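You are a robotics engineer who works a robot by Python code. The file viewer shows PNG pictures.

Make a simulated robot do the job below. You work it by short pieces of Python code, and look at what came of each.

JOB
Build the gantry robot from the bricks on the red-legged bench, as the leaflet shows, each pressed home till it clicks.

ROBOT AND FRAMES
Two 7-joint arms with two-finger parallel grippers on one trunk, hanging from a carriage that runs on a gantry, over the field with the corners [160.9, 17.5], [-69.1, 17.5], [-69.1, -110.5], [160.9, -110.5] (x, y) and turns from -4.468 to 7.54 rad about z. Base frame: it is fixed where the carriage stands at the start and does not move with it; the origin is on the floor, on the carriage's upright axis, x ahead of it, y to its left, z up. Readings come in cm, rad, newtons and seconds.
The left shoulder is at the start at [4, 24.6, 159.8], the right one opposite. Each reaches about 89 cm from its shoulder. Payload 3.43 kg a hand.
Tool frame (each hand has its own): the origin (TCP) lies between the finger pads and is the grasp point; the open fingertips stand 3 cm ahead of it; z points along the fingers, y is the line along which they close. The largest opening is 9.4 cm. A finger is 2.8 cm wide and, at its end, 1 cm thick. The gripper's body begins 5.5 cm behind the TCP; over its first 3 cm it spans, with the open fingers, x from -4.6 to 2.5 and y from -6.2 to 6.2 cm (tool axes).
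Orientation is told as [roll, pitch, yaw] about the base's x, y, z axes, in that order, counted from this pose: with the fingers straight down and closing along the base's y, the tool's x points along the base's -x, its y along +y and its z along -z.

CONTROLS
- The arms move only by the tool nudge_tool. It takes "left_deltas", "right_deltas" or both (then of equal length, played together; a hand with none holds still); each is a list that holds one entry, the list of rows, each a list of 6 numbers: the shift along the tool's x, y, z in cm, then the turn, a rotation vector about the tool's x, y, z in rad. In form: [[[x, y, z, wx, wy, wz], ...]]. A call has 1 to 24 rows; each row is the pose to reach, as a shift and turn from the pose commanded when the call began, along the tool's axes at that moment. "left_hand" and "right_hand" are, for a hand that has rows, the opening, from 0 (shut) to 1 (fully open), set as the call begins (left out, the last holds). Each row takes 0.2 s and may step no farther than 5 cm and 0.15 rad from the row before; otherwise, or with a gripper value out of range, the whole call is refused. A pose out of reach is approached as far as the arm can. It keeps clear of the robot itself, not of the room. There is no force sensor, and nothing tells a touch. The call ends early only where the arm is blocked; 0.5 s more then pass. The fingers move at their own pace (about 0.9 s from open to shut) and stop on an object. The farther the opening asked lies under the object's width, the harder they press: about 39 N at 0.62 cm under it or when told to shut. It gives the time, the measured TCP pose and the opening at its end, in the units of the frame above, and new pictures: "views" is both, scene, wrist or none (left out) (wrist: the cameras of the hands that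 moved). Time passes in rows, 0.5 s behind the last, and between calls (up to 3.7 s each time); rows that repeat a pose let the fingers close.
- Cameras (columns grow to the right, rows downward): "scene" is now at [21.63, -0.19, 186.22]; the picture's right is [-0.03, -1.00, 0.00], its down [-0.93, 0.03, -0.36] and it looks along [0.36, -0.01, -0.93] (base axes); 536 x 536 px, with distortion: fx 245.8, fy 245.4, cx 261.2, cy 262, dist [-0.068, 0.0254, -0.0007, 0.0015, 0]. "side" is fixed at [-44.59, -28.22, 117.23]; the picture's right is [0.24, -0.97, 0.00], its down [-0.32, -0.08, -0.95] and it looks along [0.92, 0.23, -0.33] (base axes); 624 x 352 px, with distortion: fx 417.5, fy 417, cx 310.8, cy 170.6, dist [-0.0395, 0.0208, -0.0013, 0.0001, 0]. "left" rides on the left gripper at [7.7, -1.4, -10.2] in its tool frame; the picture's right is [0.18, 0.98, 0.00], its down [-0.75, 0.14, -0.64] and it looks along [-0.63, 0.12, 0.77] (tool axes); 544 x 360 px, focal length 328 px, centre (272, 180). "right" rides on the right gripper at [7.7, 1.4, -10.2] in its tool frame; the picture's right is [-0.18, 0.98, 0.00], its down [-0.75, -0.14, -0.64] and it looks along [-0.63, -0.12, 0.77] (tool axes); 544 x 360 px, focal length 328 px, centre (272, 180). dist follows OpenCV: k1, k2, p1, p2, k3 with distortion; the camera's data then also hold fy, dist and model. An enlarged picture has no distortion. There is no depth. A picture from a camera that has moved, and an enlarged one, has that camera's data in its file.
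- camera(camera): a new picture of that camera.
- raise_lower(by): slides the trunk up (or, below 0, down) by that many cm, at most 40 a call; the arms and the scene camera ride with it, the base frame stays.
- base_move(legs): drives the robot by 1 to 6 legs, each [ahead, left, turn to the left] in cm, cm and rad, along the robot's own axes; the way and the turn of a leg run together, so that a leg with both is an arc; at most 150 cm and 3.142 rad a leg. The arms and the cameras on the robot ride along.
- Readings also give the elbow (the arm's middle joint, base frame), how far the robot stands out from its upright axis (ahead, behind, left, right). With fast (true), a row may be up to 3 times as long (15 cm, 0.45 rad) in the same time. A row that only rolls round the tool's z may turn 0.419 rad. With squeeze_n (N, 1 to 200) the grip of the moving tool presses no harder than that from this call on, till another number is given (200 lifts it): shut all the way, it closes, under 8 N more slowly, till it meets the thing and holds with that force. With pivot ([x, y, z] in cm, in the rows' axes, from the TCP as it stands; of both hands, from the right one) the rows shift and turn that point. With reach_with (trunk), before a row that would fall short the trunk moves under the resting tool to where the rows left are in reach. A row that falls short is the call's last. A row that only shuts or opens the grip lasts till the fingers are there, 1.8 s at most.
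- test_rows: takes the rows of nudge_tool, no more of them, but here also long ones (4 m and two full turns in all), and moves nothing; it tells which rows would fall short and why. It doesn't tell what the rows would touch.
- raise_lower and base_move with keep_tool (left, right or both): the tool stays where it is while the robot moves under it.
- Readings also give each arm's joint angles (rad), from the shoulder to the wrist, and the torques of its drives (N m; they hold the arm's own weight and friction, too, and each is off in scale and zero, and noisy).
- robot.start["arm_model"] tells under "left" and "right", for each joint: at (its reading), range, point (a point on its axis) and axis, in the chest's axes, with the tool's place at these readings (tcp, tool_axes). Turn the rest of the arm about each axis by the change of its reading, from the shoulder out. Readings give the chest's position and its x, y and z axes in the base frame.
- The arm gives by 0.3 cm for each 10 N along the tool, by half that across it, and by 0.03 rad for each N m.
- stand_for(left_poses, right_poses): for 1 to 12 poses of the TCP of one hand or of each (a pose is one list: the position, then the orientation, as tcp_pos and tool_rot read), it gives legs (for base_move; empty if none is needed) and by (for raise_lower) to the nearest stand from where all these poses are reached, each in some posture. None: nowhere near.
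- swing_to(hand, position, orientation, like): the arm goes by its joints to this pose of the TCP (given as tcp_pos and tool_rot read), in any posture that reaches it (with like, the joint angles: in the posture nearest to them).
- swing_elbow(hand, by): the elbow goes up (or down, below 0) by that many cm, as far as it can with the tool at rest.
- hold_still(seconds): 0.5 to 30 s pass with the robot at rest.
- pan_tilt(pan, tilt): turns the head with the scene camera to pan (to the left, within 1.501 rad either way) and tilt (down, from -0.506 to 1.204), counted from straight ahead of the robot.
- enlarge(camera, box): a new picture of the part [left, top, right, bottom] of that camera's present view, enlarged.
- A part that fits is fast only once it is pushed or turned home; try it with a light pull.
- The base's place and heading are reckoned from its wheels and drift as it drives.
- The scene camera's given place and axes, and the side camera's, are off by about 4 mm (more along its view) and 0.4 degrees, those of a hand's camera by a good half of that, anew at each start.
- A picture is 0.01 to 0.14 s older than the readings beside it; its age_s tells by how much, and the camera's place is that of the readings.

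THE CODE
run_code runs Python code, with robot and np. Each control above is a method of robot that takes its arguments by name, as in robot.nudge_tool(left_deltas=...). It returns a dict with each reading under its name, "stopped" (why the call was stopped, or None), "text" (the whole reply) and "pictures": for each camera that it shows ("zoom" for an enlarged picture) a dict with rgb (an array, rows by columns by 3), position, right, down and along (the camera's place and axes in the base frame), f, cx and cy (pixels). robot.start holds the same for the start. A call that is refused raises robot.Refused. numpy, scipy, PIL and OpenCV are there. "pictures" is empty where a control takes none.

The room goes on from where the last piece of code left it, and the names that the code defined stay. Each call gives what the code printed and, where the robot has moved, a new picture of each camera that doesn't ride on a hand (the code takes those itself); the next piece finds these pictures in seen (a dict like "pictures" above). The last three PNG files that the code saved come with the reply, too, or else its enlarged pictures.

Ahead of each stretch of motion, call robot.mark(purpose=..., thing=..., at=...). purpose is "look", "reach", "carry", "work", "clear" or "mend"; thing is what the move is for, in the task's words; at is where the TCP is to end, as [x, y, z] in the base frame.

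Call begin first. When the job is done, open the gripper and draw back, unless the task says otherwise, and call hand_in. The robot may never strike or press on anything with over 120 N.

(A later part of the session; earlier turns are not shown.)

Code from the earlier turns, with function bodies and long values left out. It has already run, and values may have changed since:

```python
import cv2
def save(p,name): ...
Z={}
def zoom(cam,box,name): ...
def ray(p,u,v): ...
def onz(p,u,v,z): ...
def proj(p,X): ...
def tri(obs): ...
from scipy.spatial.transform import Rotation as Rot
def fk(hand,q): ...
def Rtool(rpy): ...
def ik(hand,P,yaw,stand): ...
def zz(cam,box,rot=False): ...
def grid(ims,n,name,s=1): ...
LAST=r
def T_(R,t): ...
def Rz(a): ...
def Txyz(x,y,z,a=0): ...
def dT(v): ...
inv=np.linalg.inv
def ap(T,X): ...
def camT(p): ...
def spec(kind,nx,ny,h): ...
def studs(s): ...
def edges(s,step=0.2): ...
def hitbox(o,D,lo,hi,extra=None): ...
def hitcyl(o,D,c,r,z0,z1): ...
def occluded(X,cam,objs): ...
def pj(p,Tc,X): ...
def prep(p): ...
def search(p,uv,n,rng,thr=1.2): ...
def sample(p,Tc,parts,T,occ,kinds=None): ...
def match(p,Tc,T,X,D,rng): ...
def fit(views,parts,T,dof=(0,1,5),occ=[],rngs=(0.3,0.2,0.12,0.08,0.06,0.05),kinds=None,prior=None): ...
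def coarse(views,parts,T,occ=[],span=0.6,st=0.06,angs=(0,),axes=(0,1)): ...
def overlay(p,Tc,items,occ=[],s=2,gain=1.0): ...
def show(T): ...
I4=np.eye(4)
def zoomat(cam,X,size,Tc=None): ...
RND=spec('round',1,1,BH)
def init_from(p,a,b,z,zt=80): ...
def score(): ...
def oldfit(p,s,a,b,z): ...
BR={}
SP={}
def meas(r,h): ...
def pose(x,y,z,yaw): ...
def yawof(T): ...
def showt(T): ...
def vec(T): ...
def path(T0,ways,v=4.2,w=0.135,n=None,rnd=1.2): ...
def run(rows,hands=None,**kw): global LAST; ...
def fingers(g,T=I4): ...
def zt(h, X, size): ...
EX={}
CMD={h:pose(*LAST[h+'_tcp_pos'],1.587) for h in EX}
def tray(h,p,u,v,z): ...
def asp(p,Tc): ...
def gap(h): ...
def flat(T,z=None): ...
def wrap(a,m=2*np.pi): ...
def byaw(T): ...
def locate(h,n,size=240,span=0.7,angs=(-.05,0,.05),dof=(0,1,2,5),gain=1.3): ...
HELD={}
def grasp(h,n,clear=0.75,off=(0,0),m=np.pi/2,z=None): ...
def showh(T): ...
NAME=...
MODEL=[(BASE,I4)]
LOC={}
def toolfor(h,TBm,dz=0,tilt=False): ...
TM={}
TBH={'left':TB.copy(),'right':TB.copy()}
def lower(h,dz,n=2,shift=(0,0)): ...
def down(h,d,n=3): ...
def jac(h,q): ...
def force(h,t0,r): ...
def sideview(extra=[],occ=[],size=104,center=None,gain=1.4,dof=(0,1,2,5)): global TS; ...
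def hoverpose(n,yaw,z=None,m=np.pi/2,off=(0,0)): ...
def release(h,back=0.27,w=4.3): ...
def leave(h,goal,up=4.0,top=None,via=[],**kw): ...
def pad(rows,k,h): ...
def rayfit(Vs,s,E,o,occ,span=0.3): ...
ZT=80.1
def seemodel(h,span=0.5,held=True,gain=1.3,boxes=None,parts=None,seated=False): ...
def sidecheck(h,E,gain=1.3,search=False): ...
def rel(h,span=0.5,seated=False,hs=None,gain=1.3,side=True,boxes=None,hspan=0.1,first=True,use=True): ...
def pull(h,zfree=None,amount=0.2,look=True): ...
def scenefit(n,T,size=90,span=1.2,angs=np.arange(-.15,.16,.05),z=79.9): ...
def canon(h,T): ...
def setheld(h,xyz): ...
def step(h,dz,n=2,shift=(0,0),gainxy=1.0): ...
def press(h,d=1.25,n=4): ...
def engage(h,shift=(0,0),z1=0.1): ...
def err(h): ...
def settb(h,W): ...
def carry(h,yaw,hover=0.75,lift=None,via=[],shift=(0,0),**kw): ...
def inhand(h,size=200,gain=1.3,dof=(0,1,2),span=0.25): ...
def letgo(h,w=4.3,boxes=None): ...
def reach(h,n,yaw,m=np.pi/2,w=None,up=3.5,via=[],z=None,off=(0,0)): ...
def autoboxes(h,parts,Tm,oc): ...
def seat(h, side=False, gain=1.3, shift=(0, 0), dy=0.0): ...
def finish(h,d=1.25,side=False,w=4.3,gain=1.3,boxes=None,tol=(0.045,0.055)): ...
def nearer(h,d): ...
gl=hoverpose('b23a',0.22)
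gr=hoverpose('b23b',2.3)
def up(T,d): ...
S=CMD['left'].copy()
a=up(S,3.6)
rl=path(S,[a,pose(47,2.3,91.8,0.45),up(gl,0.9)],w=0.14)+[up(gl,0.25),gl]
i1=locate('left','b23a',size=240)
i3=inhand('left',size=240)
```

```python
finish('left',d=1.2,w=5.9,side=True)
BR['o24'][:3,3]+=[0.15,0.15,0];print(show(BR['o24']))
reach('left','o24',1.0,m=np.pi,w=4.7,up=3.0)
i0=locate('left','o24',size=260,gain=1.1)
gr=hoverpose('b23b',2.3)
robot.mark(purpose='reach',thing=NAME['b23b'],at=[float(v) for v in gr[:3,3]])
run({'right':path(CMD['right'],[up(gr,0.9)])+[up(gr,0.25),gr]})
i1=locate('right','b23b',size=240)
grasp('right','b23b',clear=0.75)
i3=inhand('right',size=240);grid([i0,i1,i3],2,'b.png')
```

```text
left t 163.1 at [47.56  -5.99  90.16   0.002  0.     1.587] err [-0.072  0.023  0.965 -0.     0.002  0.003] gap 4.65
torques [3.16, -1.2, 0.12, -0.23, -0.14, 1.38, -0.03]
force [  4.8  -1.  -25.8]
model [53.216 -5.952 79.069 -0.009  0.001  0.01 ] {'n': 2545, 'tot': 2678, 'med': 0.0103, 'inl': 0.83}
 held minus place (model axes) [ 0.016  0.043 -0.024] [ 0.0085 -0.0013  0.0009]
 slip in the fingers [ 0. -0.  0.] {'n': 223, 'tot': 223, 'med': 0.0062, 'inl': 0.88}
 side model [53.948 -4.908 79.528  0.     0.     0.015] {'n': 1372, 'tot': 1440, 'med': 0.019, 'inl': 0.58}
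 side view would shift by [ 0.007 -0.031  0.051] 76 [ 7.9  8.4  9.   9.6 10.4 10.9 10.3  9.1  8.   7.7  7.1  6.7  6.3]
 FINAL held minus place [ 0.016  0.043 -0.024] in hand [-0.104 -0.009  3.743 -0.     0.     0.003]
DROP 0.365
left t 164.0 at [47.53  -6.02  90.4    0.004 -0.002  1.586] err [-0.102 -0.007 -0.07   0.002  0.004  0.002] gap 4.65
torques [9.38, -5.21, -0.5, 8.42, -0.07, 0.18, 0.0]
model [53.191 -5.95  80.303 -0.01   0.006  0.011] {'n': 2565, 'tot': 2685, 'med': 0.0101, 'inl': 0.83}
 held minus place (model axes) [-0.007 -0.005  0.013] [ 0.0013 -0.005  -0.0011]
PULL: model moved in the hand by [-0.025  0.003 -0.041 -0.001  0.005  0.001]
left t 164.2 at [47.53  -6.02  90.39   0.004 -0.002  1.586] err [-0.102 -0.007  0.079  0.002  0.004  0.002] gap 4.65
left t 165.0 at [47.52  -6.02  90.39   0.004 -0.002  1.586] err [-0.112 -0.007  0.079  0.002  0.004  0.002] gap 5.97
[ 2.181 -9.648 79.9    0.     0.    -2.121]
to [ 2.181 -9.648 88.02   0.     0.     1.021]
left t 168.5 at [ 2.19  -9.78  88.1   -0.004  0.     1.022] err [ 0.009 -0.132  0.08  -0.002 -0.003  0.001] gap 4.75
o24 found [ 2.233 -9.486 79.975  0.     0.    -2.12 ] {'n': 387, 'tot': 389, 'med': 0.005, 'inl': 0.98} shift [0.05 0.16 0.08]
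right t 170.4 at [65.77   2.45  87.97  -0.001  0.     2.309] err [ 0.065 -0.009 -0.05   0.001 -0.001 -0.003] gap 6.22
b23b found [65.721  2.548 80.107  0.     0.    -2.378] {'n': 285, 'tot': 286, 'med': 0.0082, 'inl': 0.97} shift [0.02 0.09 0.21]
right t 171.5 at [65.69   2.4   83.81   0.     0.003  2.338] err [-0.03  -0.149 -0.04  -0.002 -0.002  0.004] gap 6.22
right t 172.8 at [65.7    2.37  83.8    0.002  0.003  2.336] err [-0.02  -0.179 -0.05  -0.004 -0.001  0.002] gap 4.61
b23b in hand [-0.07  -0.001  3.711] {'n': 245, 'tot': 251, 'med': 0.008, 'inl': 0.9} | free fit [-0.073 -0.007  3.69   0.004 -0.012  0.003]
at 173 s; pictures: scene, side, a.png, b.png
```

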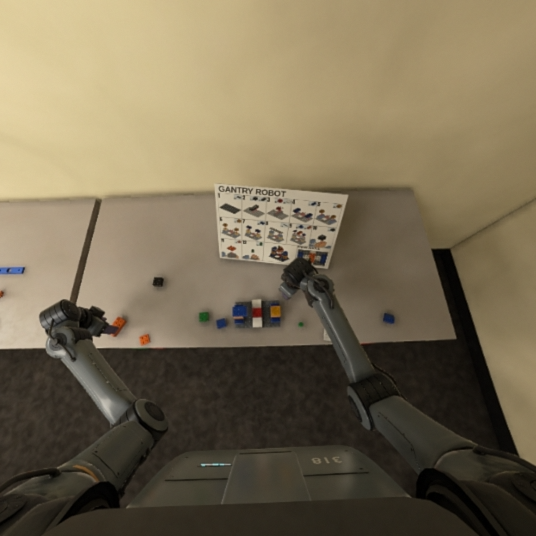

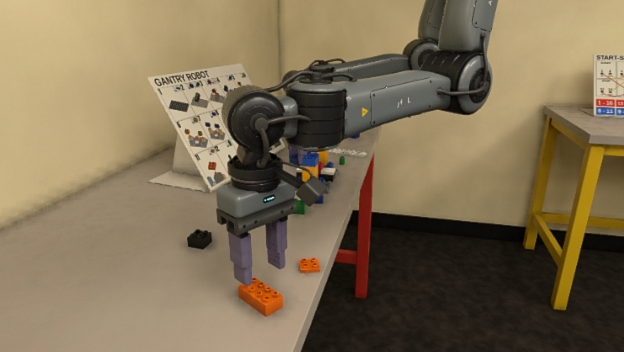

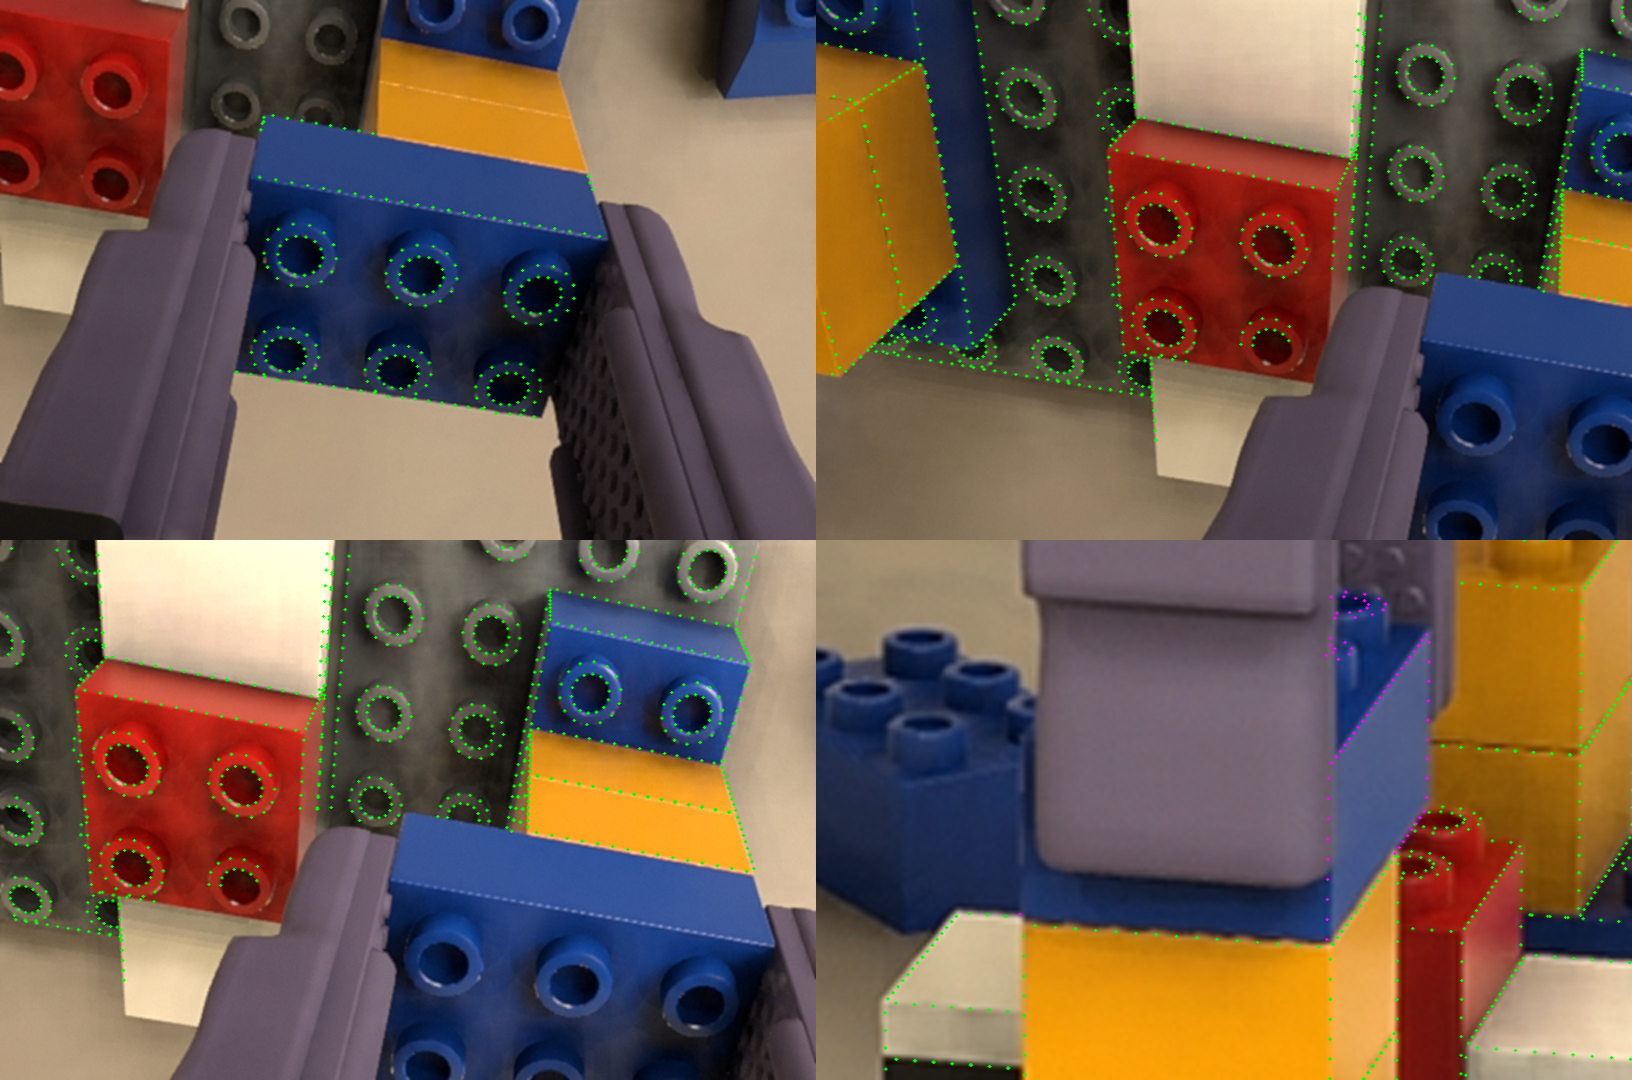

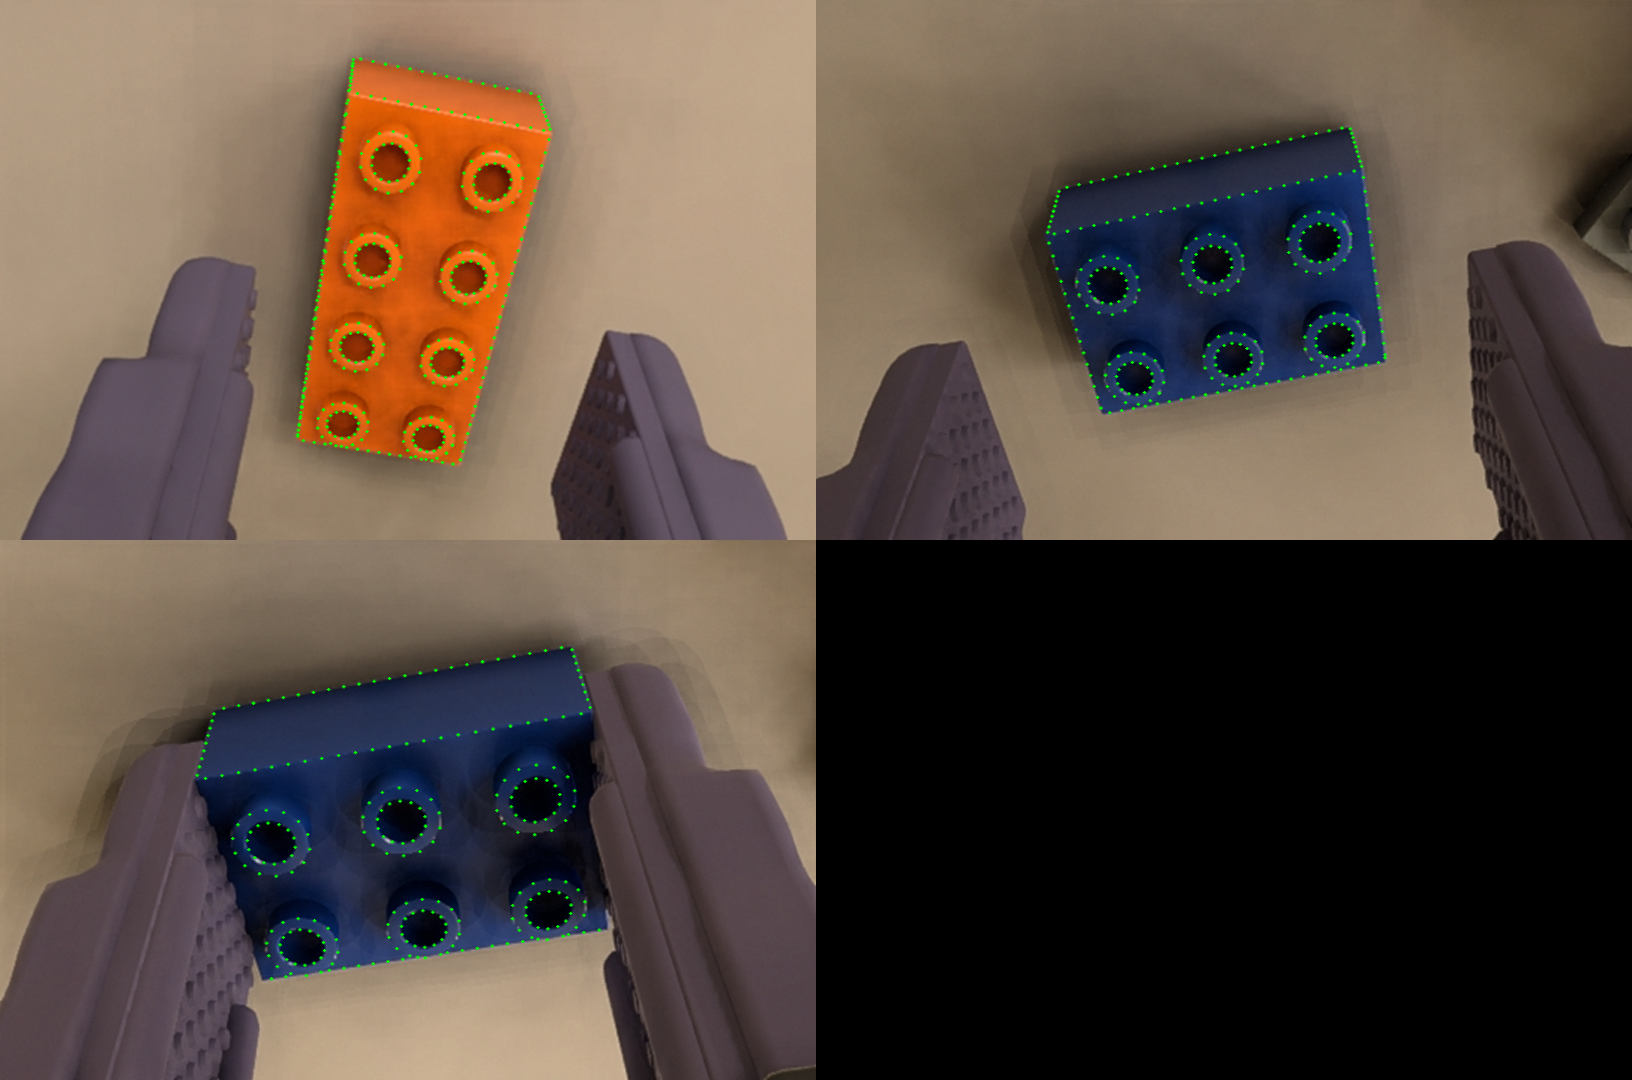

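```python
TBH['right']=Txyz(53.24,-5.85,80.18,0.01)
carry('right',np.pi/2,hover=1.15,lift=93.4,via=[pose(64.6,1.2,92.9,2.0)])
E=rel('right',span=0.3,side=False)
nearer('right',0.04)
seat('right')
```

```text
right t 175.5 at [58.95  -5.87  91.33   0.002  0.001  1.58 ] err [ 0.111 -0.005 -0.111 -0.001  0.002 -0.001] gap 4.61
b23b in hand [-0.048  0.007  3.683] {'n': 246, 'tot': 251, 'med': 0.0092, 'inl': 0.9} | free fit [-0.055  0.017  3.667 -0.004 -0.011 -0.002]
model [53.094 -5.737 80.173  0.    -0.001  0.015] {'n': 2016, 'tot': 2049, 'med': 0.0114, 'inl': 0.84}
 held minus place (model axes) [ 0.14  -0.168  1.181] [-0.0001  0.0006 -0.0054]
 FINAL held minus place [ 0.14  -0.168  1.181] in hand [-0.048  0.007  3.683  0.     0.     0.   ]
step [-0.14   0.186 -0.646] 0.0054
right t 176.2 at [58.71  -5.83  90.56   0.003  0.001  1.587] err [ 0.01  -0.152 -0.236 -0.001  0.003  0.001] gap 4.61
force [-1.4 -1.7  1.3]
model [53.154 -5.714 80.188 -0.    -0.001  0.011] {'n': 1856, 'tot': 1903, 'med': 0.0114, 'inl': 0.83}
 held minus place (model axes) [-0.054 -0.002  0.551] [0.0003 0.0015 0.004 ]
 slip in the fingers [0.    0.001 0.   ] {'n': 251, 'tot': 251, 'med': 0.0095, 'inl': 0.87}
 FINAL held minus place [-0.054 -0.002  0.551] in hand [-0.027  0.01   3.649  0.     0.     0.   ]
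engage [ 0.055  0.003 -0.451]
right t 177.0 at [58.82  -5.84  90.46   0.002  0.001  1.587] err [ 0.066 -0.164  0.115 -0.001  0.002  0.005] gap 4.61
force [ 2.7  0.6 -5.8]
model [53.143 -5.713 79.995 -0.    -0.     0.01 ] {'n': 1852, 'tot': 1884, 'med': 0.0109, 'inl': 0.83}
 held minus place (model axes) [0.004 0.007 0.298] [0.0004 0.0005 0.0017]
 slip in the fingers [0.    0.001 0.   ] {'n': 251, 'tot': 251, 'med': 0.0097, 'inl': 0.88}
 FINAL held minus place [0.004 0.007 0.298] in hand [-0.027  0.01   3.649  0.     0.     0.   ]
at 177 s; pictures: scene, side, a.png
```

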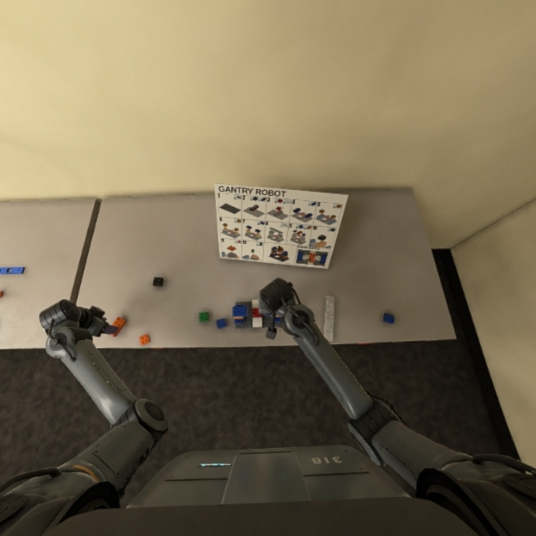

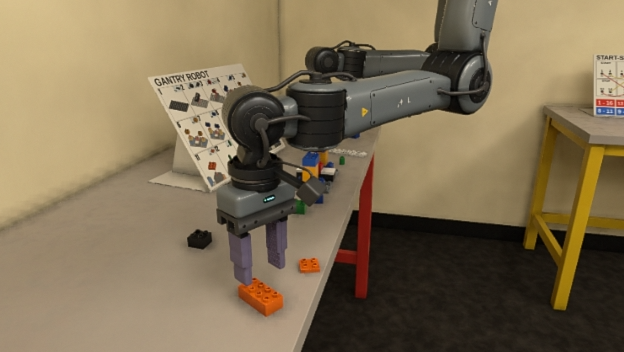

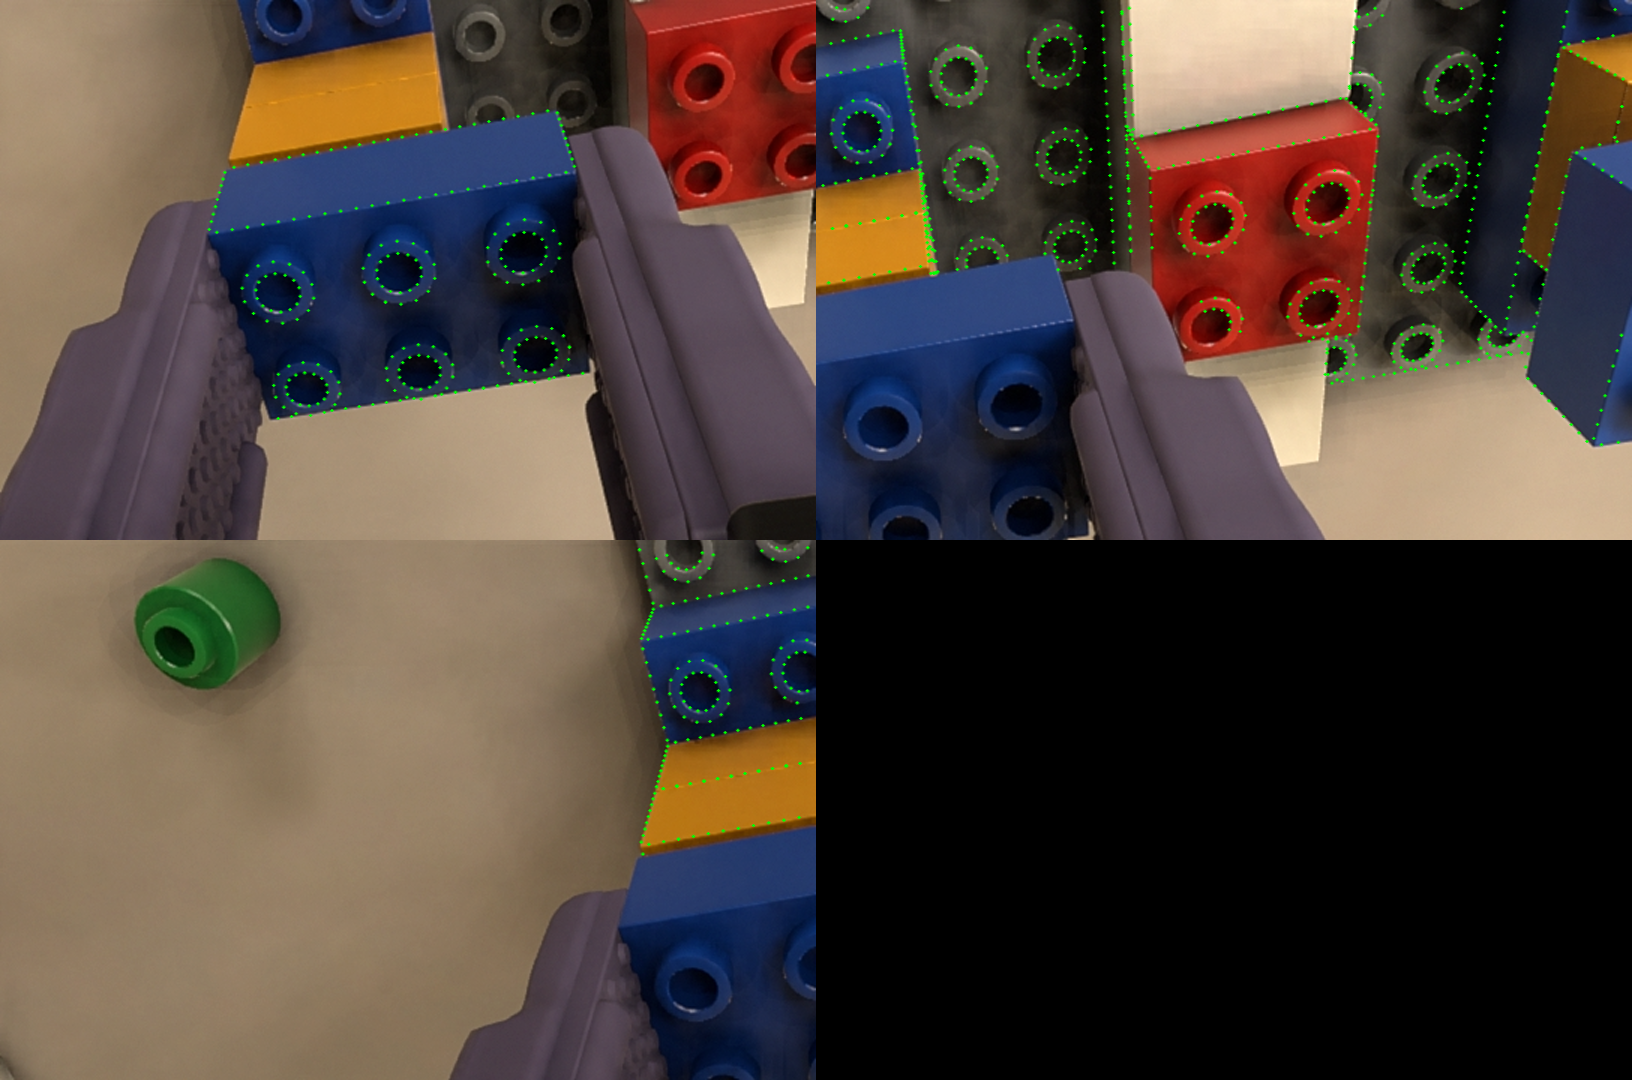

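```python
h='right';C=CMD[h].copy();C[2,3]+=0.2
p=zt(h,ap(inv(C),np.array([68.6,-9.7,81])),120);V=[(p,C@EX[h])]
T=coarse(V,[(RND,I4)],Txyz(68.6,-9.7,80.15),span=1.0,st=0.08);T,info=fit(V,[(RND,I4)],T,dof=(0,1));print('cyl',show(T),info);BR['cyl']=T
ic=overlay(p,V[0][1],[([(RND,I4)],T)],s=1.5)
finish('right',d=1.2,w=5.9)
BR['w10'][:3,3]+=[0.15,0.1,0];print(show(BR['w10']))
reach('right','w10',1.4,m=np.pi,w=4.8,up=3.0)
i1=locate('right','w10',size=400,gain=1.0,span=0.6,angs=(-.03,-.015,0,.015,.03));grid([ic,i1],2,'b.png')
```

```text
cyl [68.37  -9.915 80.15   0.     0.     0.   ] {'n': 73, 'tot': 74, 'med': 0.0055, 'inl': 0.8}
right t 178.0 at [58.7   -5.72  90.11   0.     0.004  1.588] err [-0.054 -0.044  0.965 -0.004 -0.     0.006] gap 4.65
torques [4.57, -0.15, 1.14, 0.89, 0.0, 1.68, 0.04]
force [  9.1   3.9 -28.3]
model [53.139 -5.72  79.119  0.001  0.001  0.011] {'n': 1868, 'tot': 1910, 'med': 0.0111, 'inl': 0.82}
 held minus place (model axes) [-0.001  0.017 -0.017] [-0.0012 -0.001   0.0003]
 slip in the fingers [ 0.004 -0.     0.   ] {'n': 234, 'tot': 236, 'med': 0.0091, 'inl': 0.84}
 FINAL held minus place [-0.001  0.017 -0.017] in hand [-0.027  0.01   3.649  0.     0.     0.   ]
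DROP 0.315
right t 178.8 at [58.81  -5.85  90.36   0.     0.002  1.588] err [ 0.056 -0.174 -0.054 -0.002 -0.     0.006] gap 4.64
torques [10.03, -4.08, 0.36, 9.51, -0.12, -0.02, 0.07]
model [53.219 -5.72  80.274 -0.001 -0.014  0.011] {'n': 1826, 'tot': 1851, 'med': 0.0111, 'inl': 0.84}
 held minus place (model axes) [ 0.014 -0.009  0.033] [0.0019 0.0145 0.0006]
PULL: model moved in the hand by [ 0.08  -0.    -0.114 -0.002 -0.015 -0.001]
right t 179.4 at [58.65  -5.78  90.36   0.003  0.001  1.584] err [-0.104 -0.104  0.032 -0.001  0.003  0.002] gap 4.64
right t 180.2 at [58.64  -5.76  90.39   0.002  0.     1.581] err [-0.114 -0.084  0.062 -0.     0.002 -0.001] gap 5.92
[78.884 -7.99  79.9    0.     0.    -1.731]
to [78.884 -7.99  86.74   0.     0.     1.41 ]
right t 182.6 at [78.8   -7.97  86.75   0.001  0.002  1.41 ] err [-0.084  0.02   0.01  -0.002  0.001 -0.   ] gap 4.84
w10 found [78.887 -7.717 80.13   0.     0.    -1.73 ] {'n': 582, 'tot': 582, 'med': 0.0103, 'inl': 0.95} shift [0.   0.27 0.23]
at 183 s; pictures: scene, side, a.png, b.png
```

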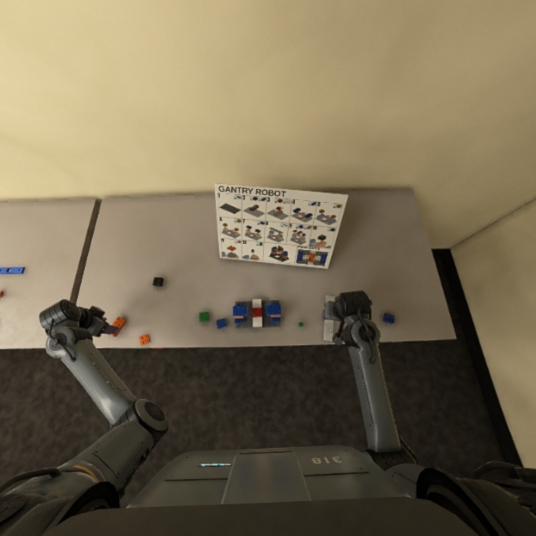

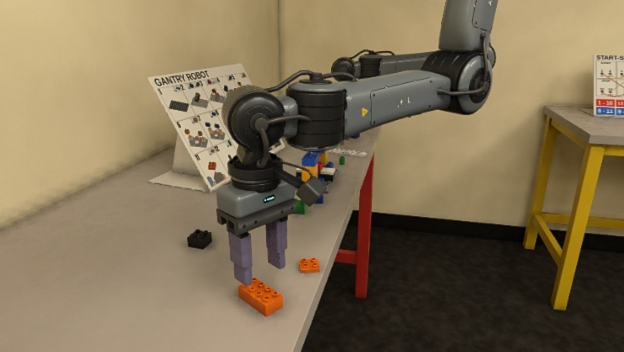

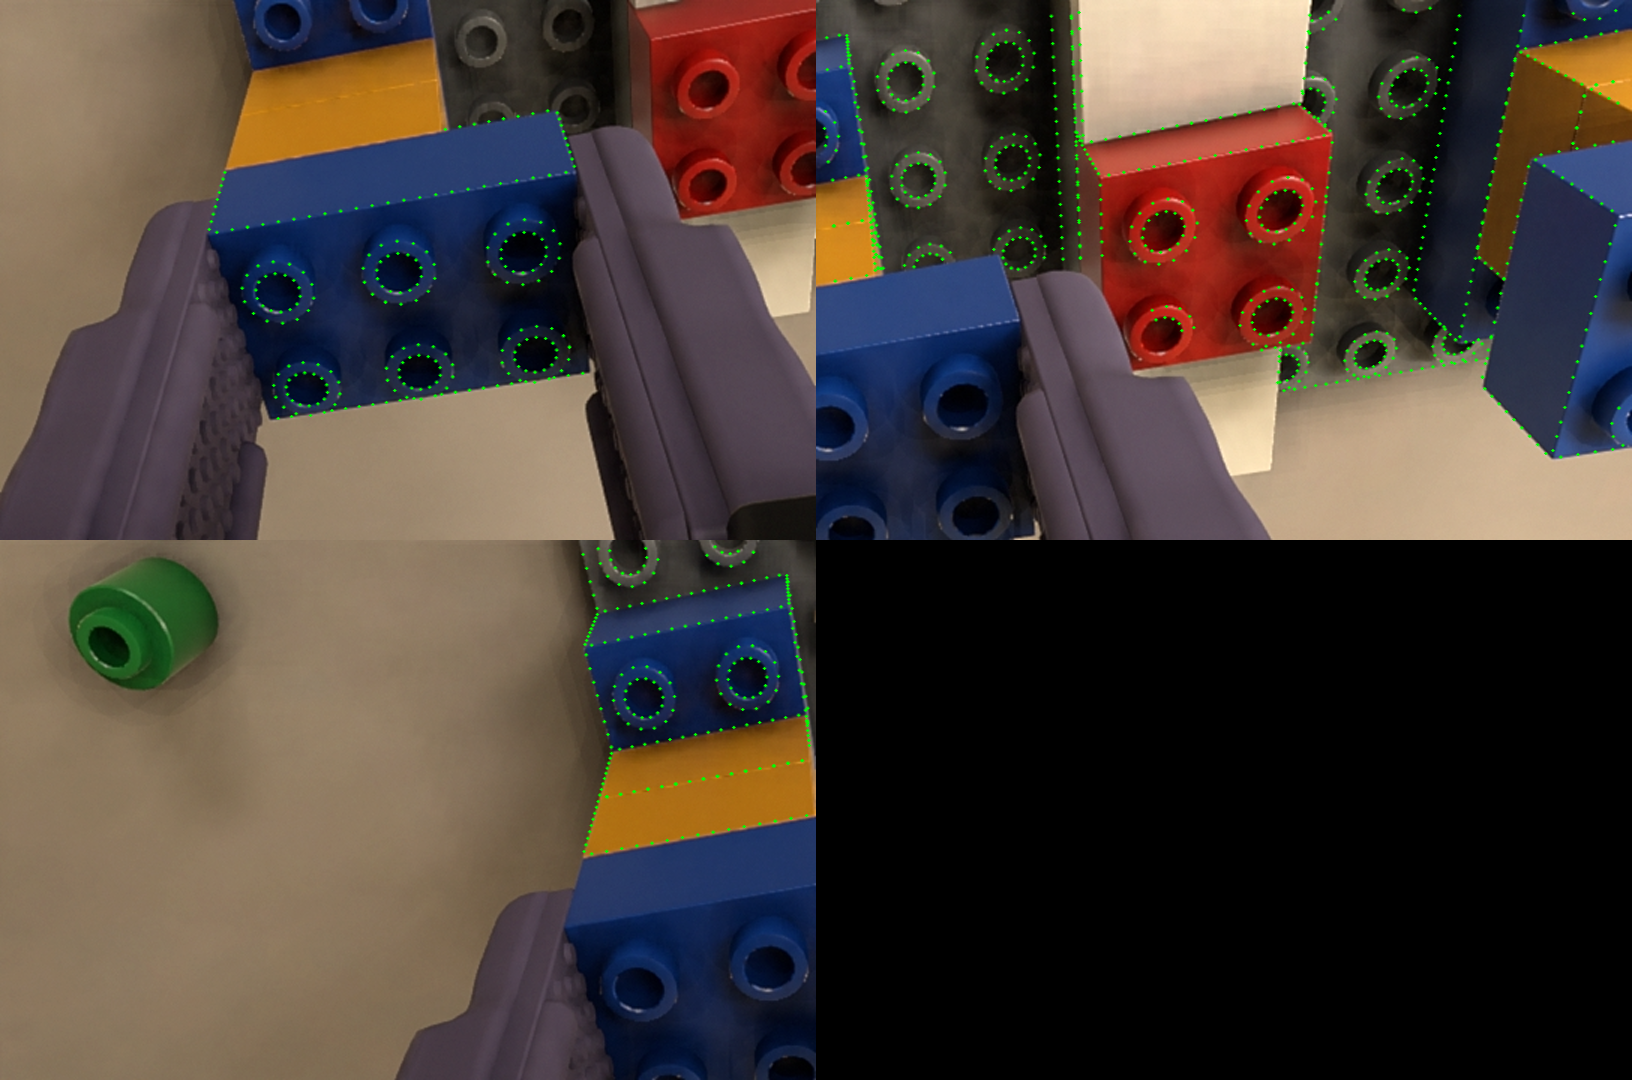

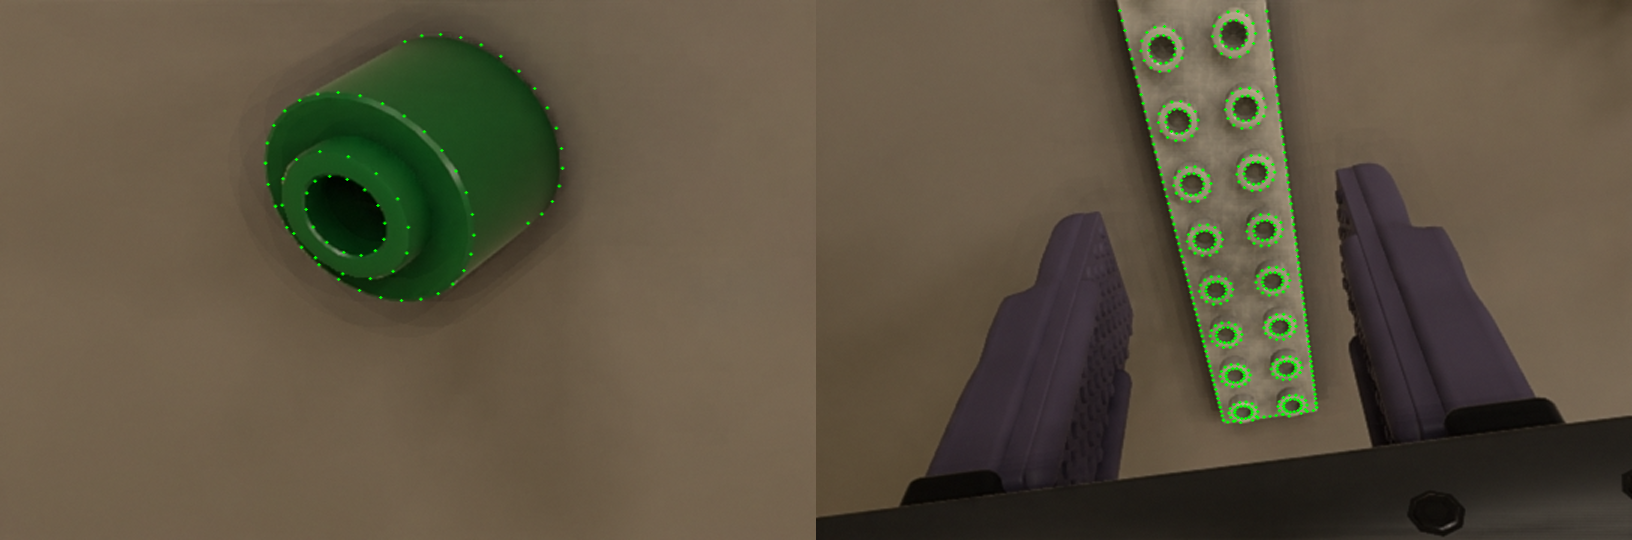

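```python
def inhand_long(h,gain=1.0):
    n,T=HELD[h];s=SP[n];oc=fingers(gap(h)-0.1);parts=[(s,I4)]
    V=[(robot.enlarge(camera=h,box=b)['pictures']['zoom'],EX[h]) for b in ([182,0,382,132],[182,110,382,242])]
    T=coarse(V,parts,T,oc,span=0.25,st=0.05)
    T,info=fit(V,parts,T,dof=(0,1,2,5),occ=oc,rngs=(.15,.1,.08,.06))
    T,info=fit(V,parts,T,dof=(0,1,2,4,5),occ=oc,rngs=(.1,.08,.06,.05));HELD[h]=(n,T);print(n,'in hand',showh(T),info)
    return [overlay(p,Tc,[(parts,T)],oc,s=1.5,gain=gain) for p,Tc in V]
def rel_long(h,span=0.3,first=True):
    ims=inhand_long(h) if first else []
    ims=ims+seemodel(h,span=span,gain=1.2)
    n,Th=HELD[h];E=inv(TM[h])@Th@inv(LOC[n])
    for X in (-5.6,5.6):
        q=np.array([X,0,LOC[n][2,3]]);print('  end',X,(ap(E,q)-q).round(3))
    grid(ims[:6],2,'a.png')
grasp('right','w10',clear=0.1,m=np.pi)
HELD['right']=('w10',canon('right',HELD['right'][1]))
ims=inhand_long('right');grid(ims,2,'b.png')
TBH['right']=Txyz(53.17,-5.75,80.17,0.011)
carry('right',0.0,hover=1.2,lift=95.0,via=[pose(74,-7.2,94.4,0.85)])
rel_long('right',span=0.4)
```

```text
right t 183.7 at [78.82  -7.69  83.04   0.001  0.004  1.41 ] err [-0.069  0.021 -0.16  -0.004  0.002 -0.001] gap 4.84
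right t 184.9 at [78.83  -7.72  83.06   0.001  0.004  1.41 ] err [-0.059 -0.009 -0.14  -0.004  0.002 -0.001] gap 3.08
w10 in hand [ 0.028  0.007  2.949 -0.    -0.001 -0.   ] {'n': 439, 'tot': 442, 'med': 0.0049, 'inl': 0.96}
right t 188.5 at [53.09  -5.7   92.51  -0.001 -0.004  0.014] err [-0.108  0.056 -0.129 -0.001 -0.004  0.003] gap 3.08
w10 in hand [ 0.012  0.001  2.973 -0.    -0.004 -0.   ] {'n': 437, 'tot': 442, 'med': 0.0049, 'inl': 0.96}
model [53.111 -5.627 80.194  0.008 -0.002  0.007] {'n': 423, 'tot': 426, 'med': 0.0071, 'inl': 0.89}
 held minus place (model axes) [ 0.088 -0.051  1.152] [-0.0082 -0.0021  0.0039]
  end -5.6 [ 0.089 -0.073  1.14 ]
  end 5.6 [ 0.088 -0.029  1.163]
at 189 s; pictures: scene, side, b.png, a.png
```

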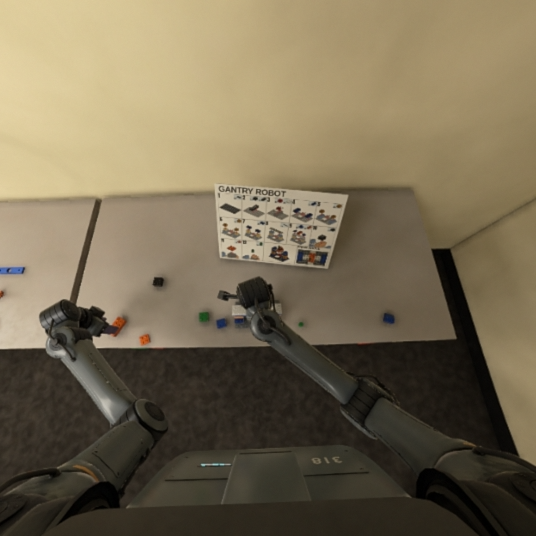

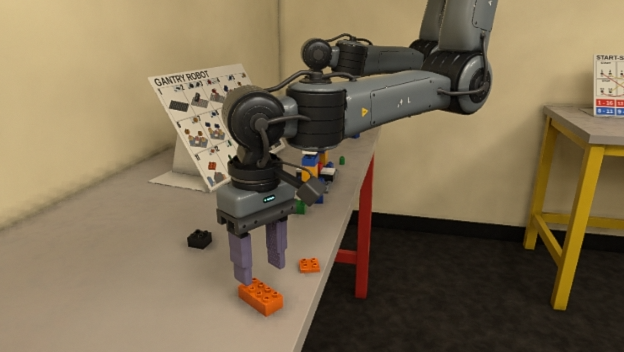

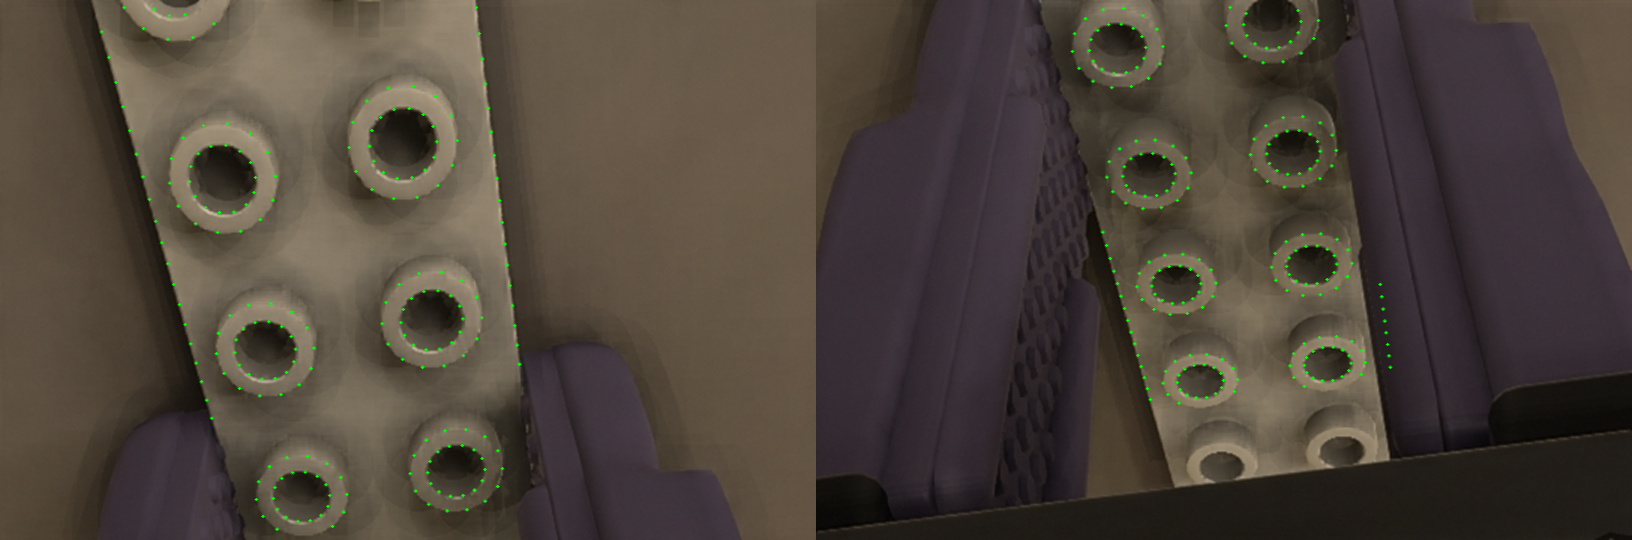

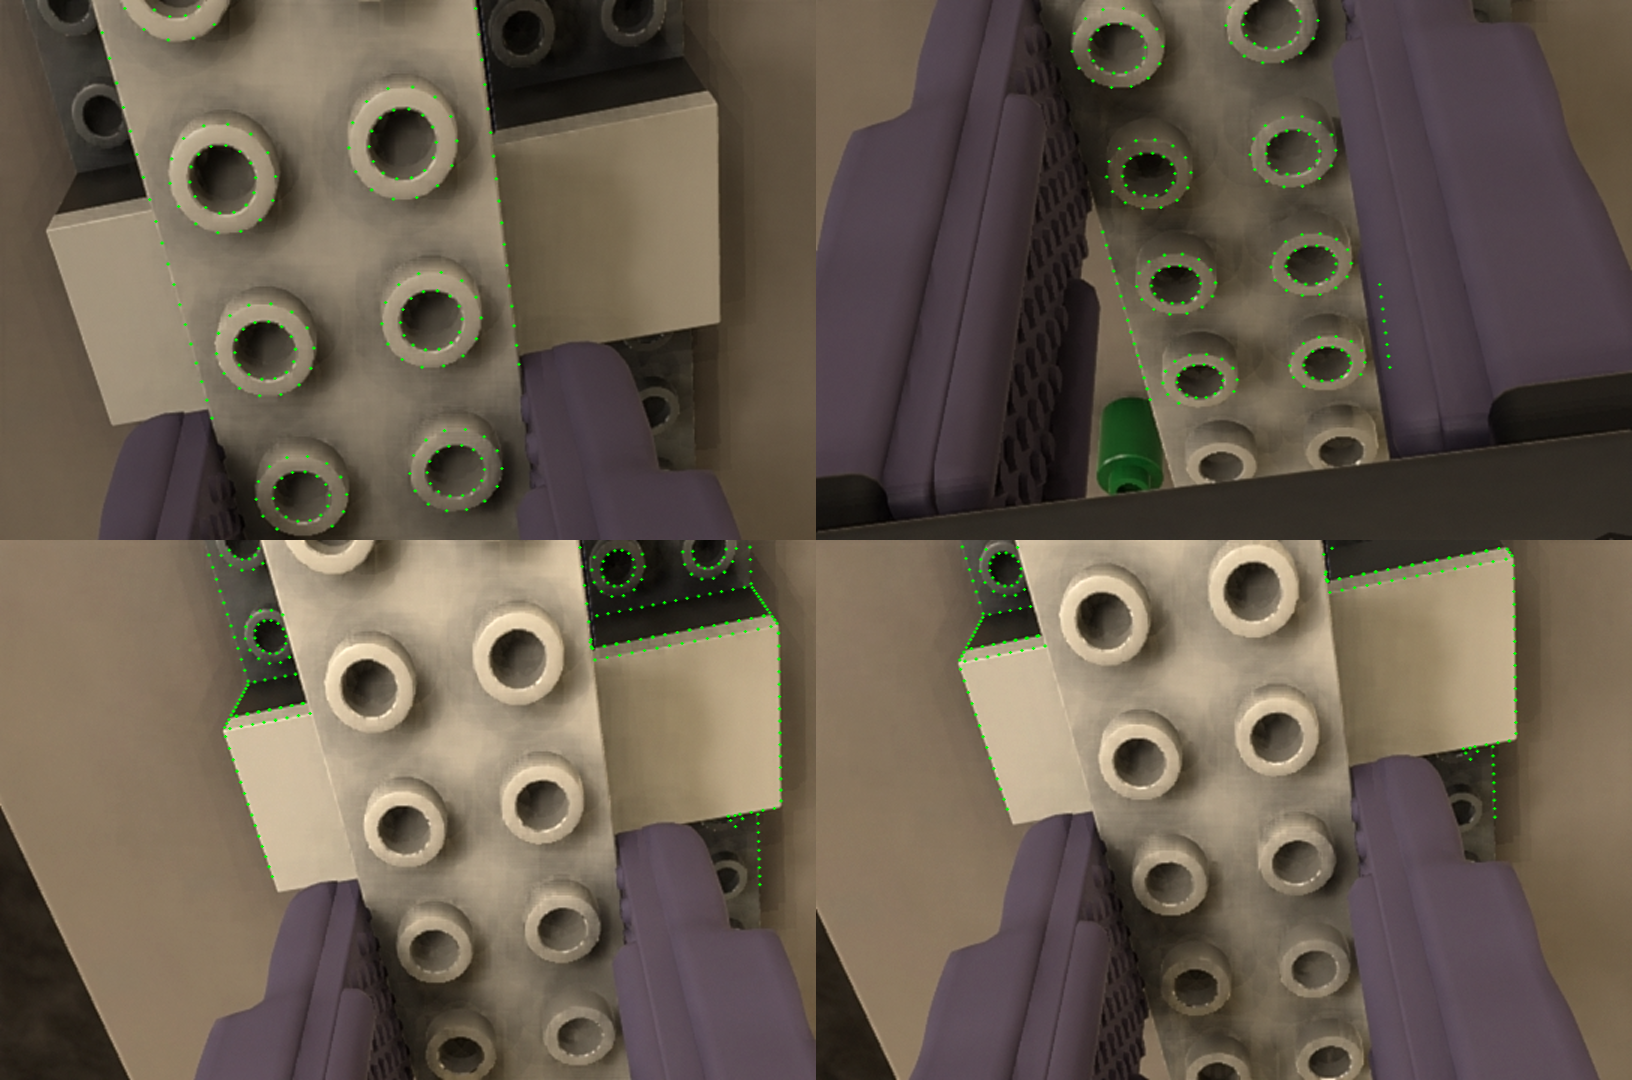

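```python
def fixtilt(h,bias=(0.0015,0.0),show_=True):
    # model pose with its tilt taken from the arm's readings
    V=Z['mv'+h];Rm=Rot.from_matrix([meas(LAST,h)[:3,:3],(camT(V[0][0])@inv(EX[h]))[:3,:3]]).mean().as_matrix()
    Tt=T_(Rm,CMD[h][:3,3]);W=Tt@TM[h];c=ap(W,np.array([0,0,2.]));Rn=Rot.from_rotvec([bias[0],bias[1],0]).as_matrix()@Rz(byaw(W))
    W2=T_(Rn,c-Rn@[0,0,2.]);oc=fingers(gap(h)-0.1)+[(SP[HELD[h][0]],HELD[h][1])]
    T,info=fit(V,MODEL,inv(Tt)@W2,dof=(0,1,2,5),occ=oc,rngs=(.08,.06,.05,.04));print('fixed tilt',show(CMD[h]@T),info);return T
def ends(h,T):
    n,Th=HELD[h];E=inv(T)@Th@inv(LOC[n]);o=[]
    for X in (-5.6,5.6):
        q=np.array([X,0,LOC[n][2,3]]);o.append(ap(E,q)-q)
    print('  ends',np.round(o,3).tolist());return np.array(o)
T2=fixtilt('right');ends('right',T2)
a=zoomat('side',[53,-5,86],70);b=zoomat('scene',[54,-5,88],60)
grid([cv2.resize(a['rgb'],None,fx=2,fy=2,interpolation=cv2.INTER_CUBIC),cv2.resize(b['rgb'],None,fx=1.4,fy=1.4,interpolation=cv2.INTER_CUBIC)],1,'a.png')
```

```text
fixed tilt [53.097 -5.635 80.192  0.004  0.003  0.006] {'n': 415, 'tot': 420, 'med': 0.0081, 'inl': 0.86}
  ends [[0.055, -0.108, 1.114], [0.055, -0.052, 1.193]]
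at 189 s; pictures: a.png
```

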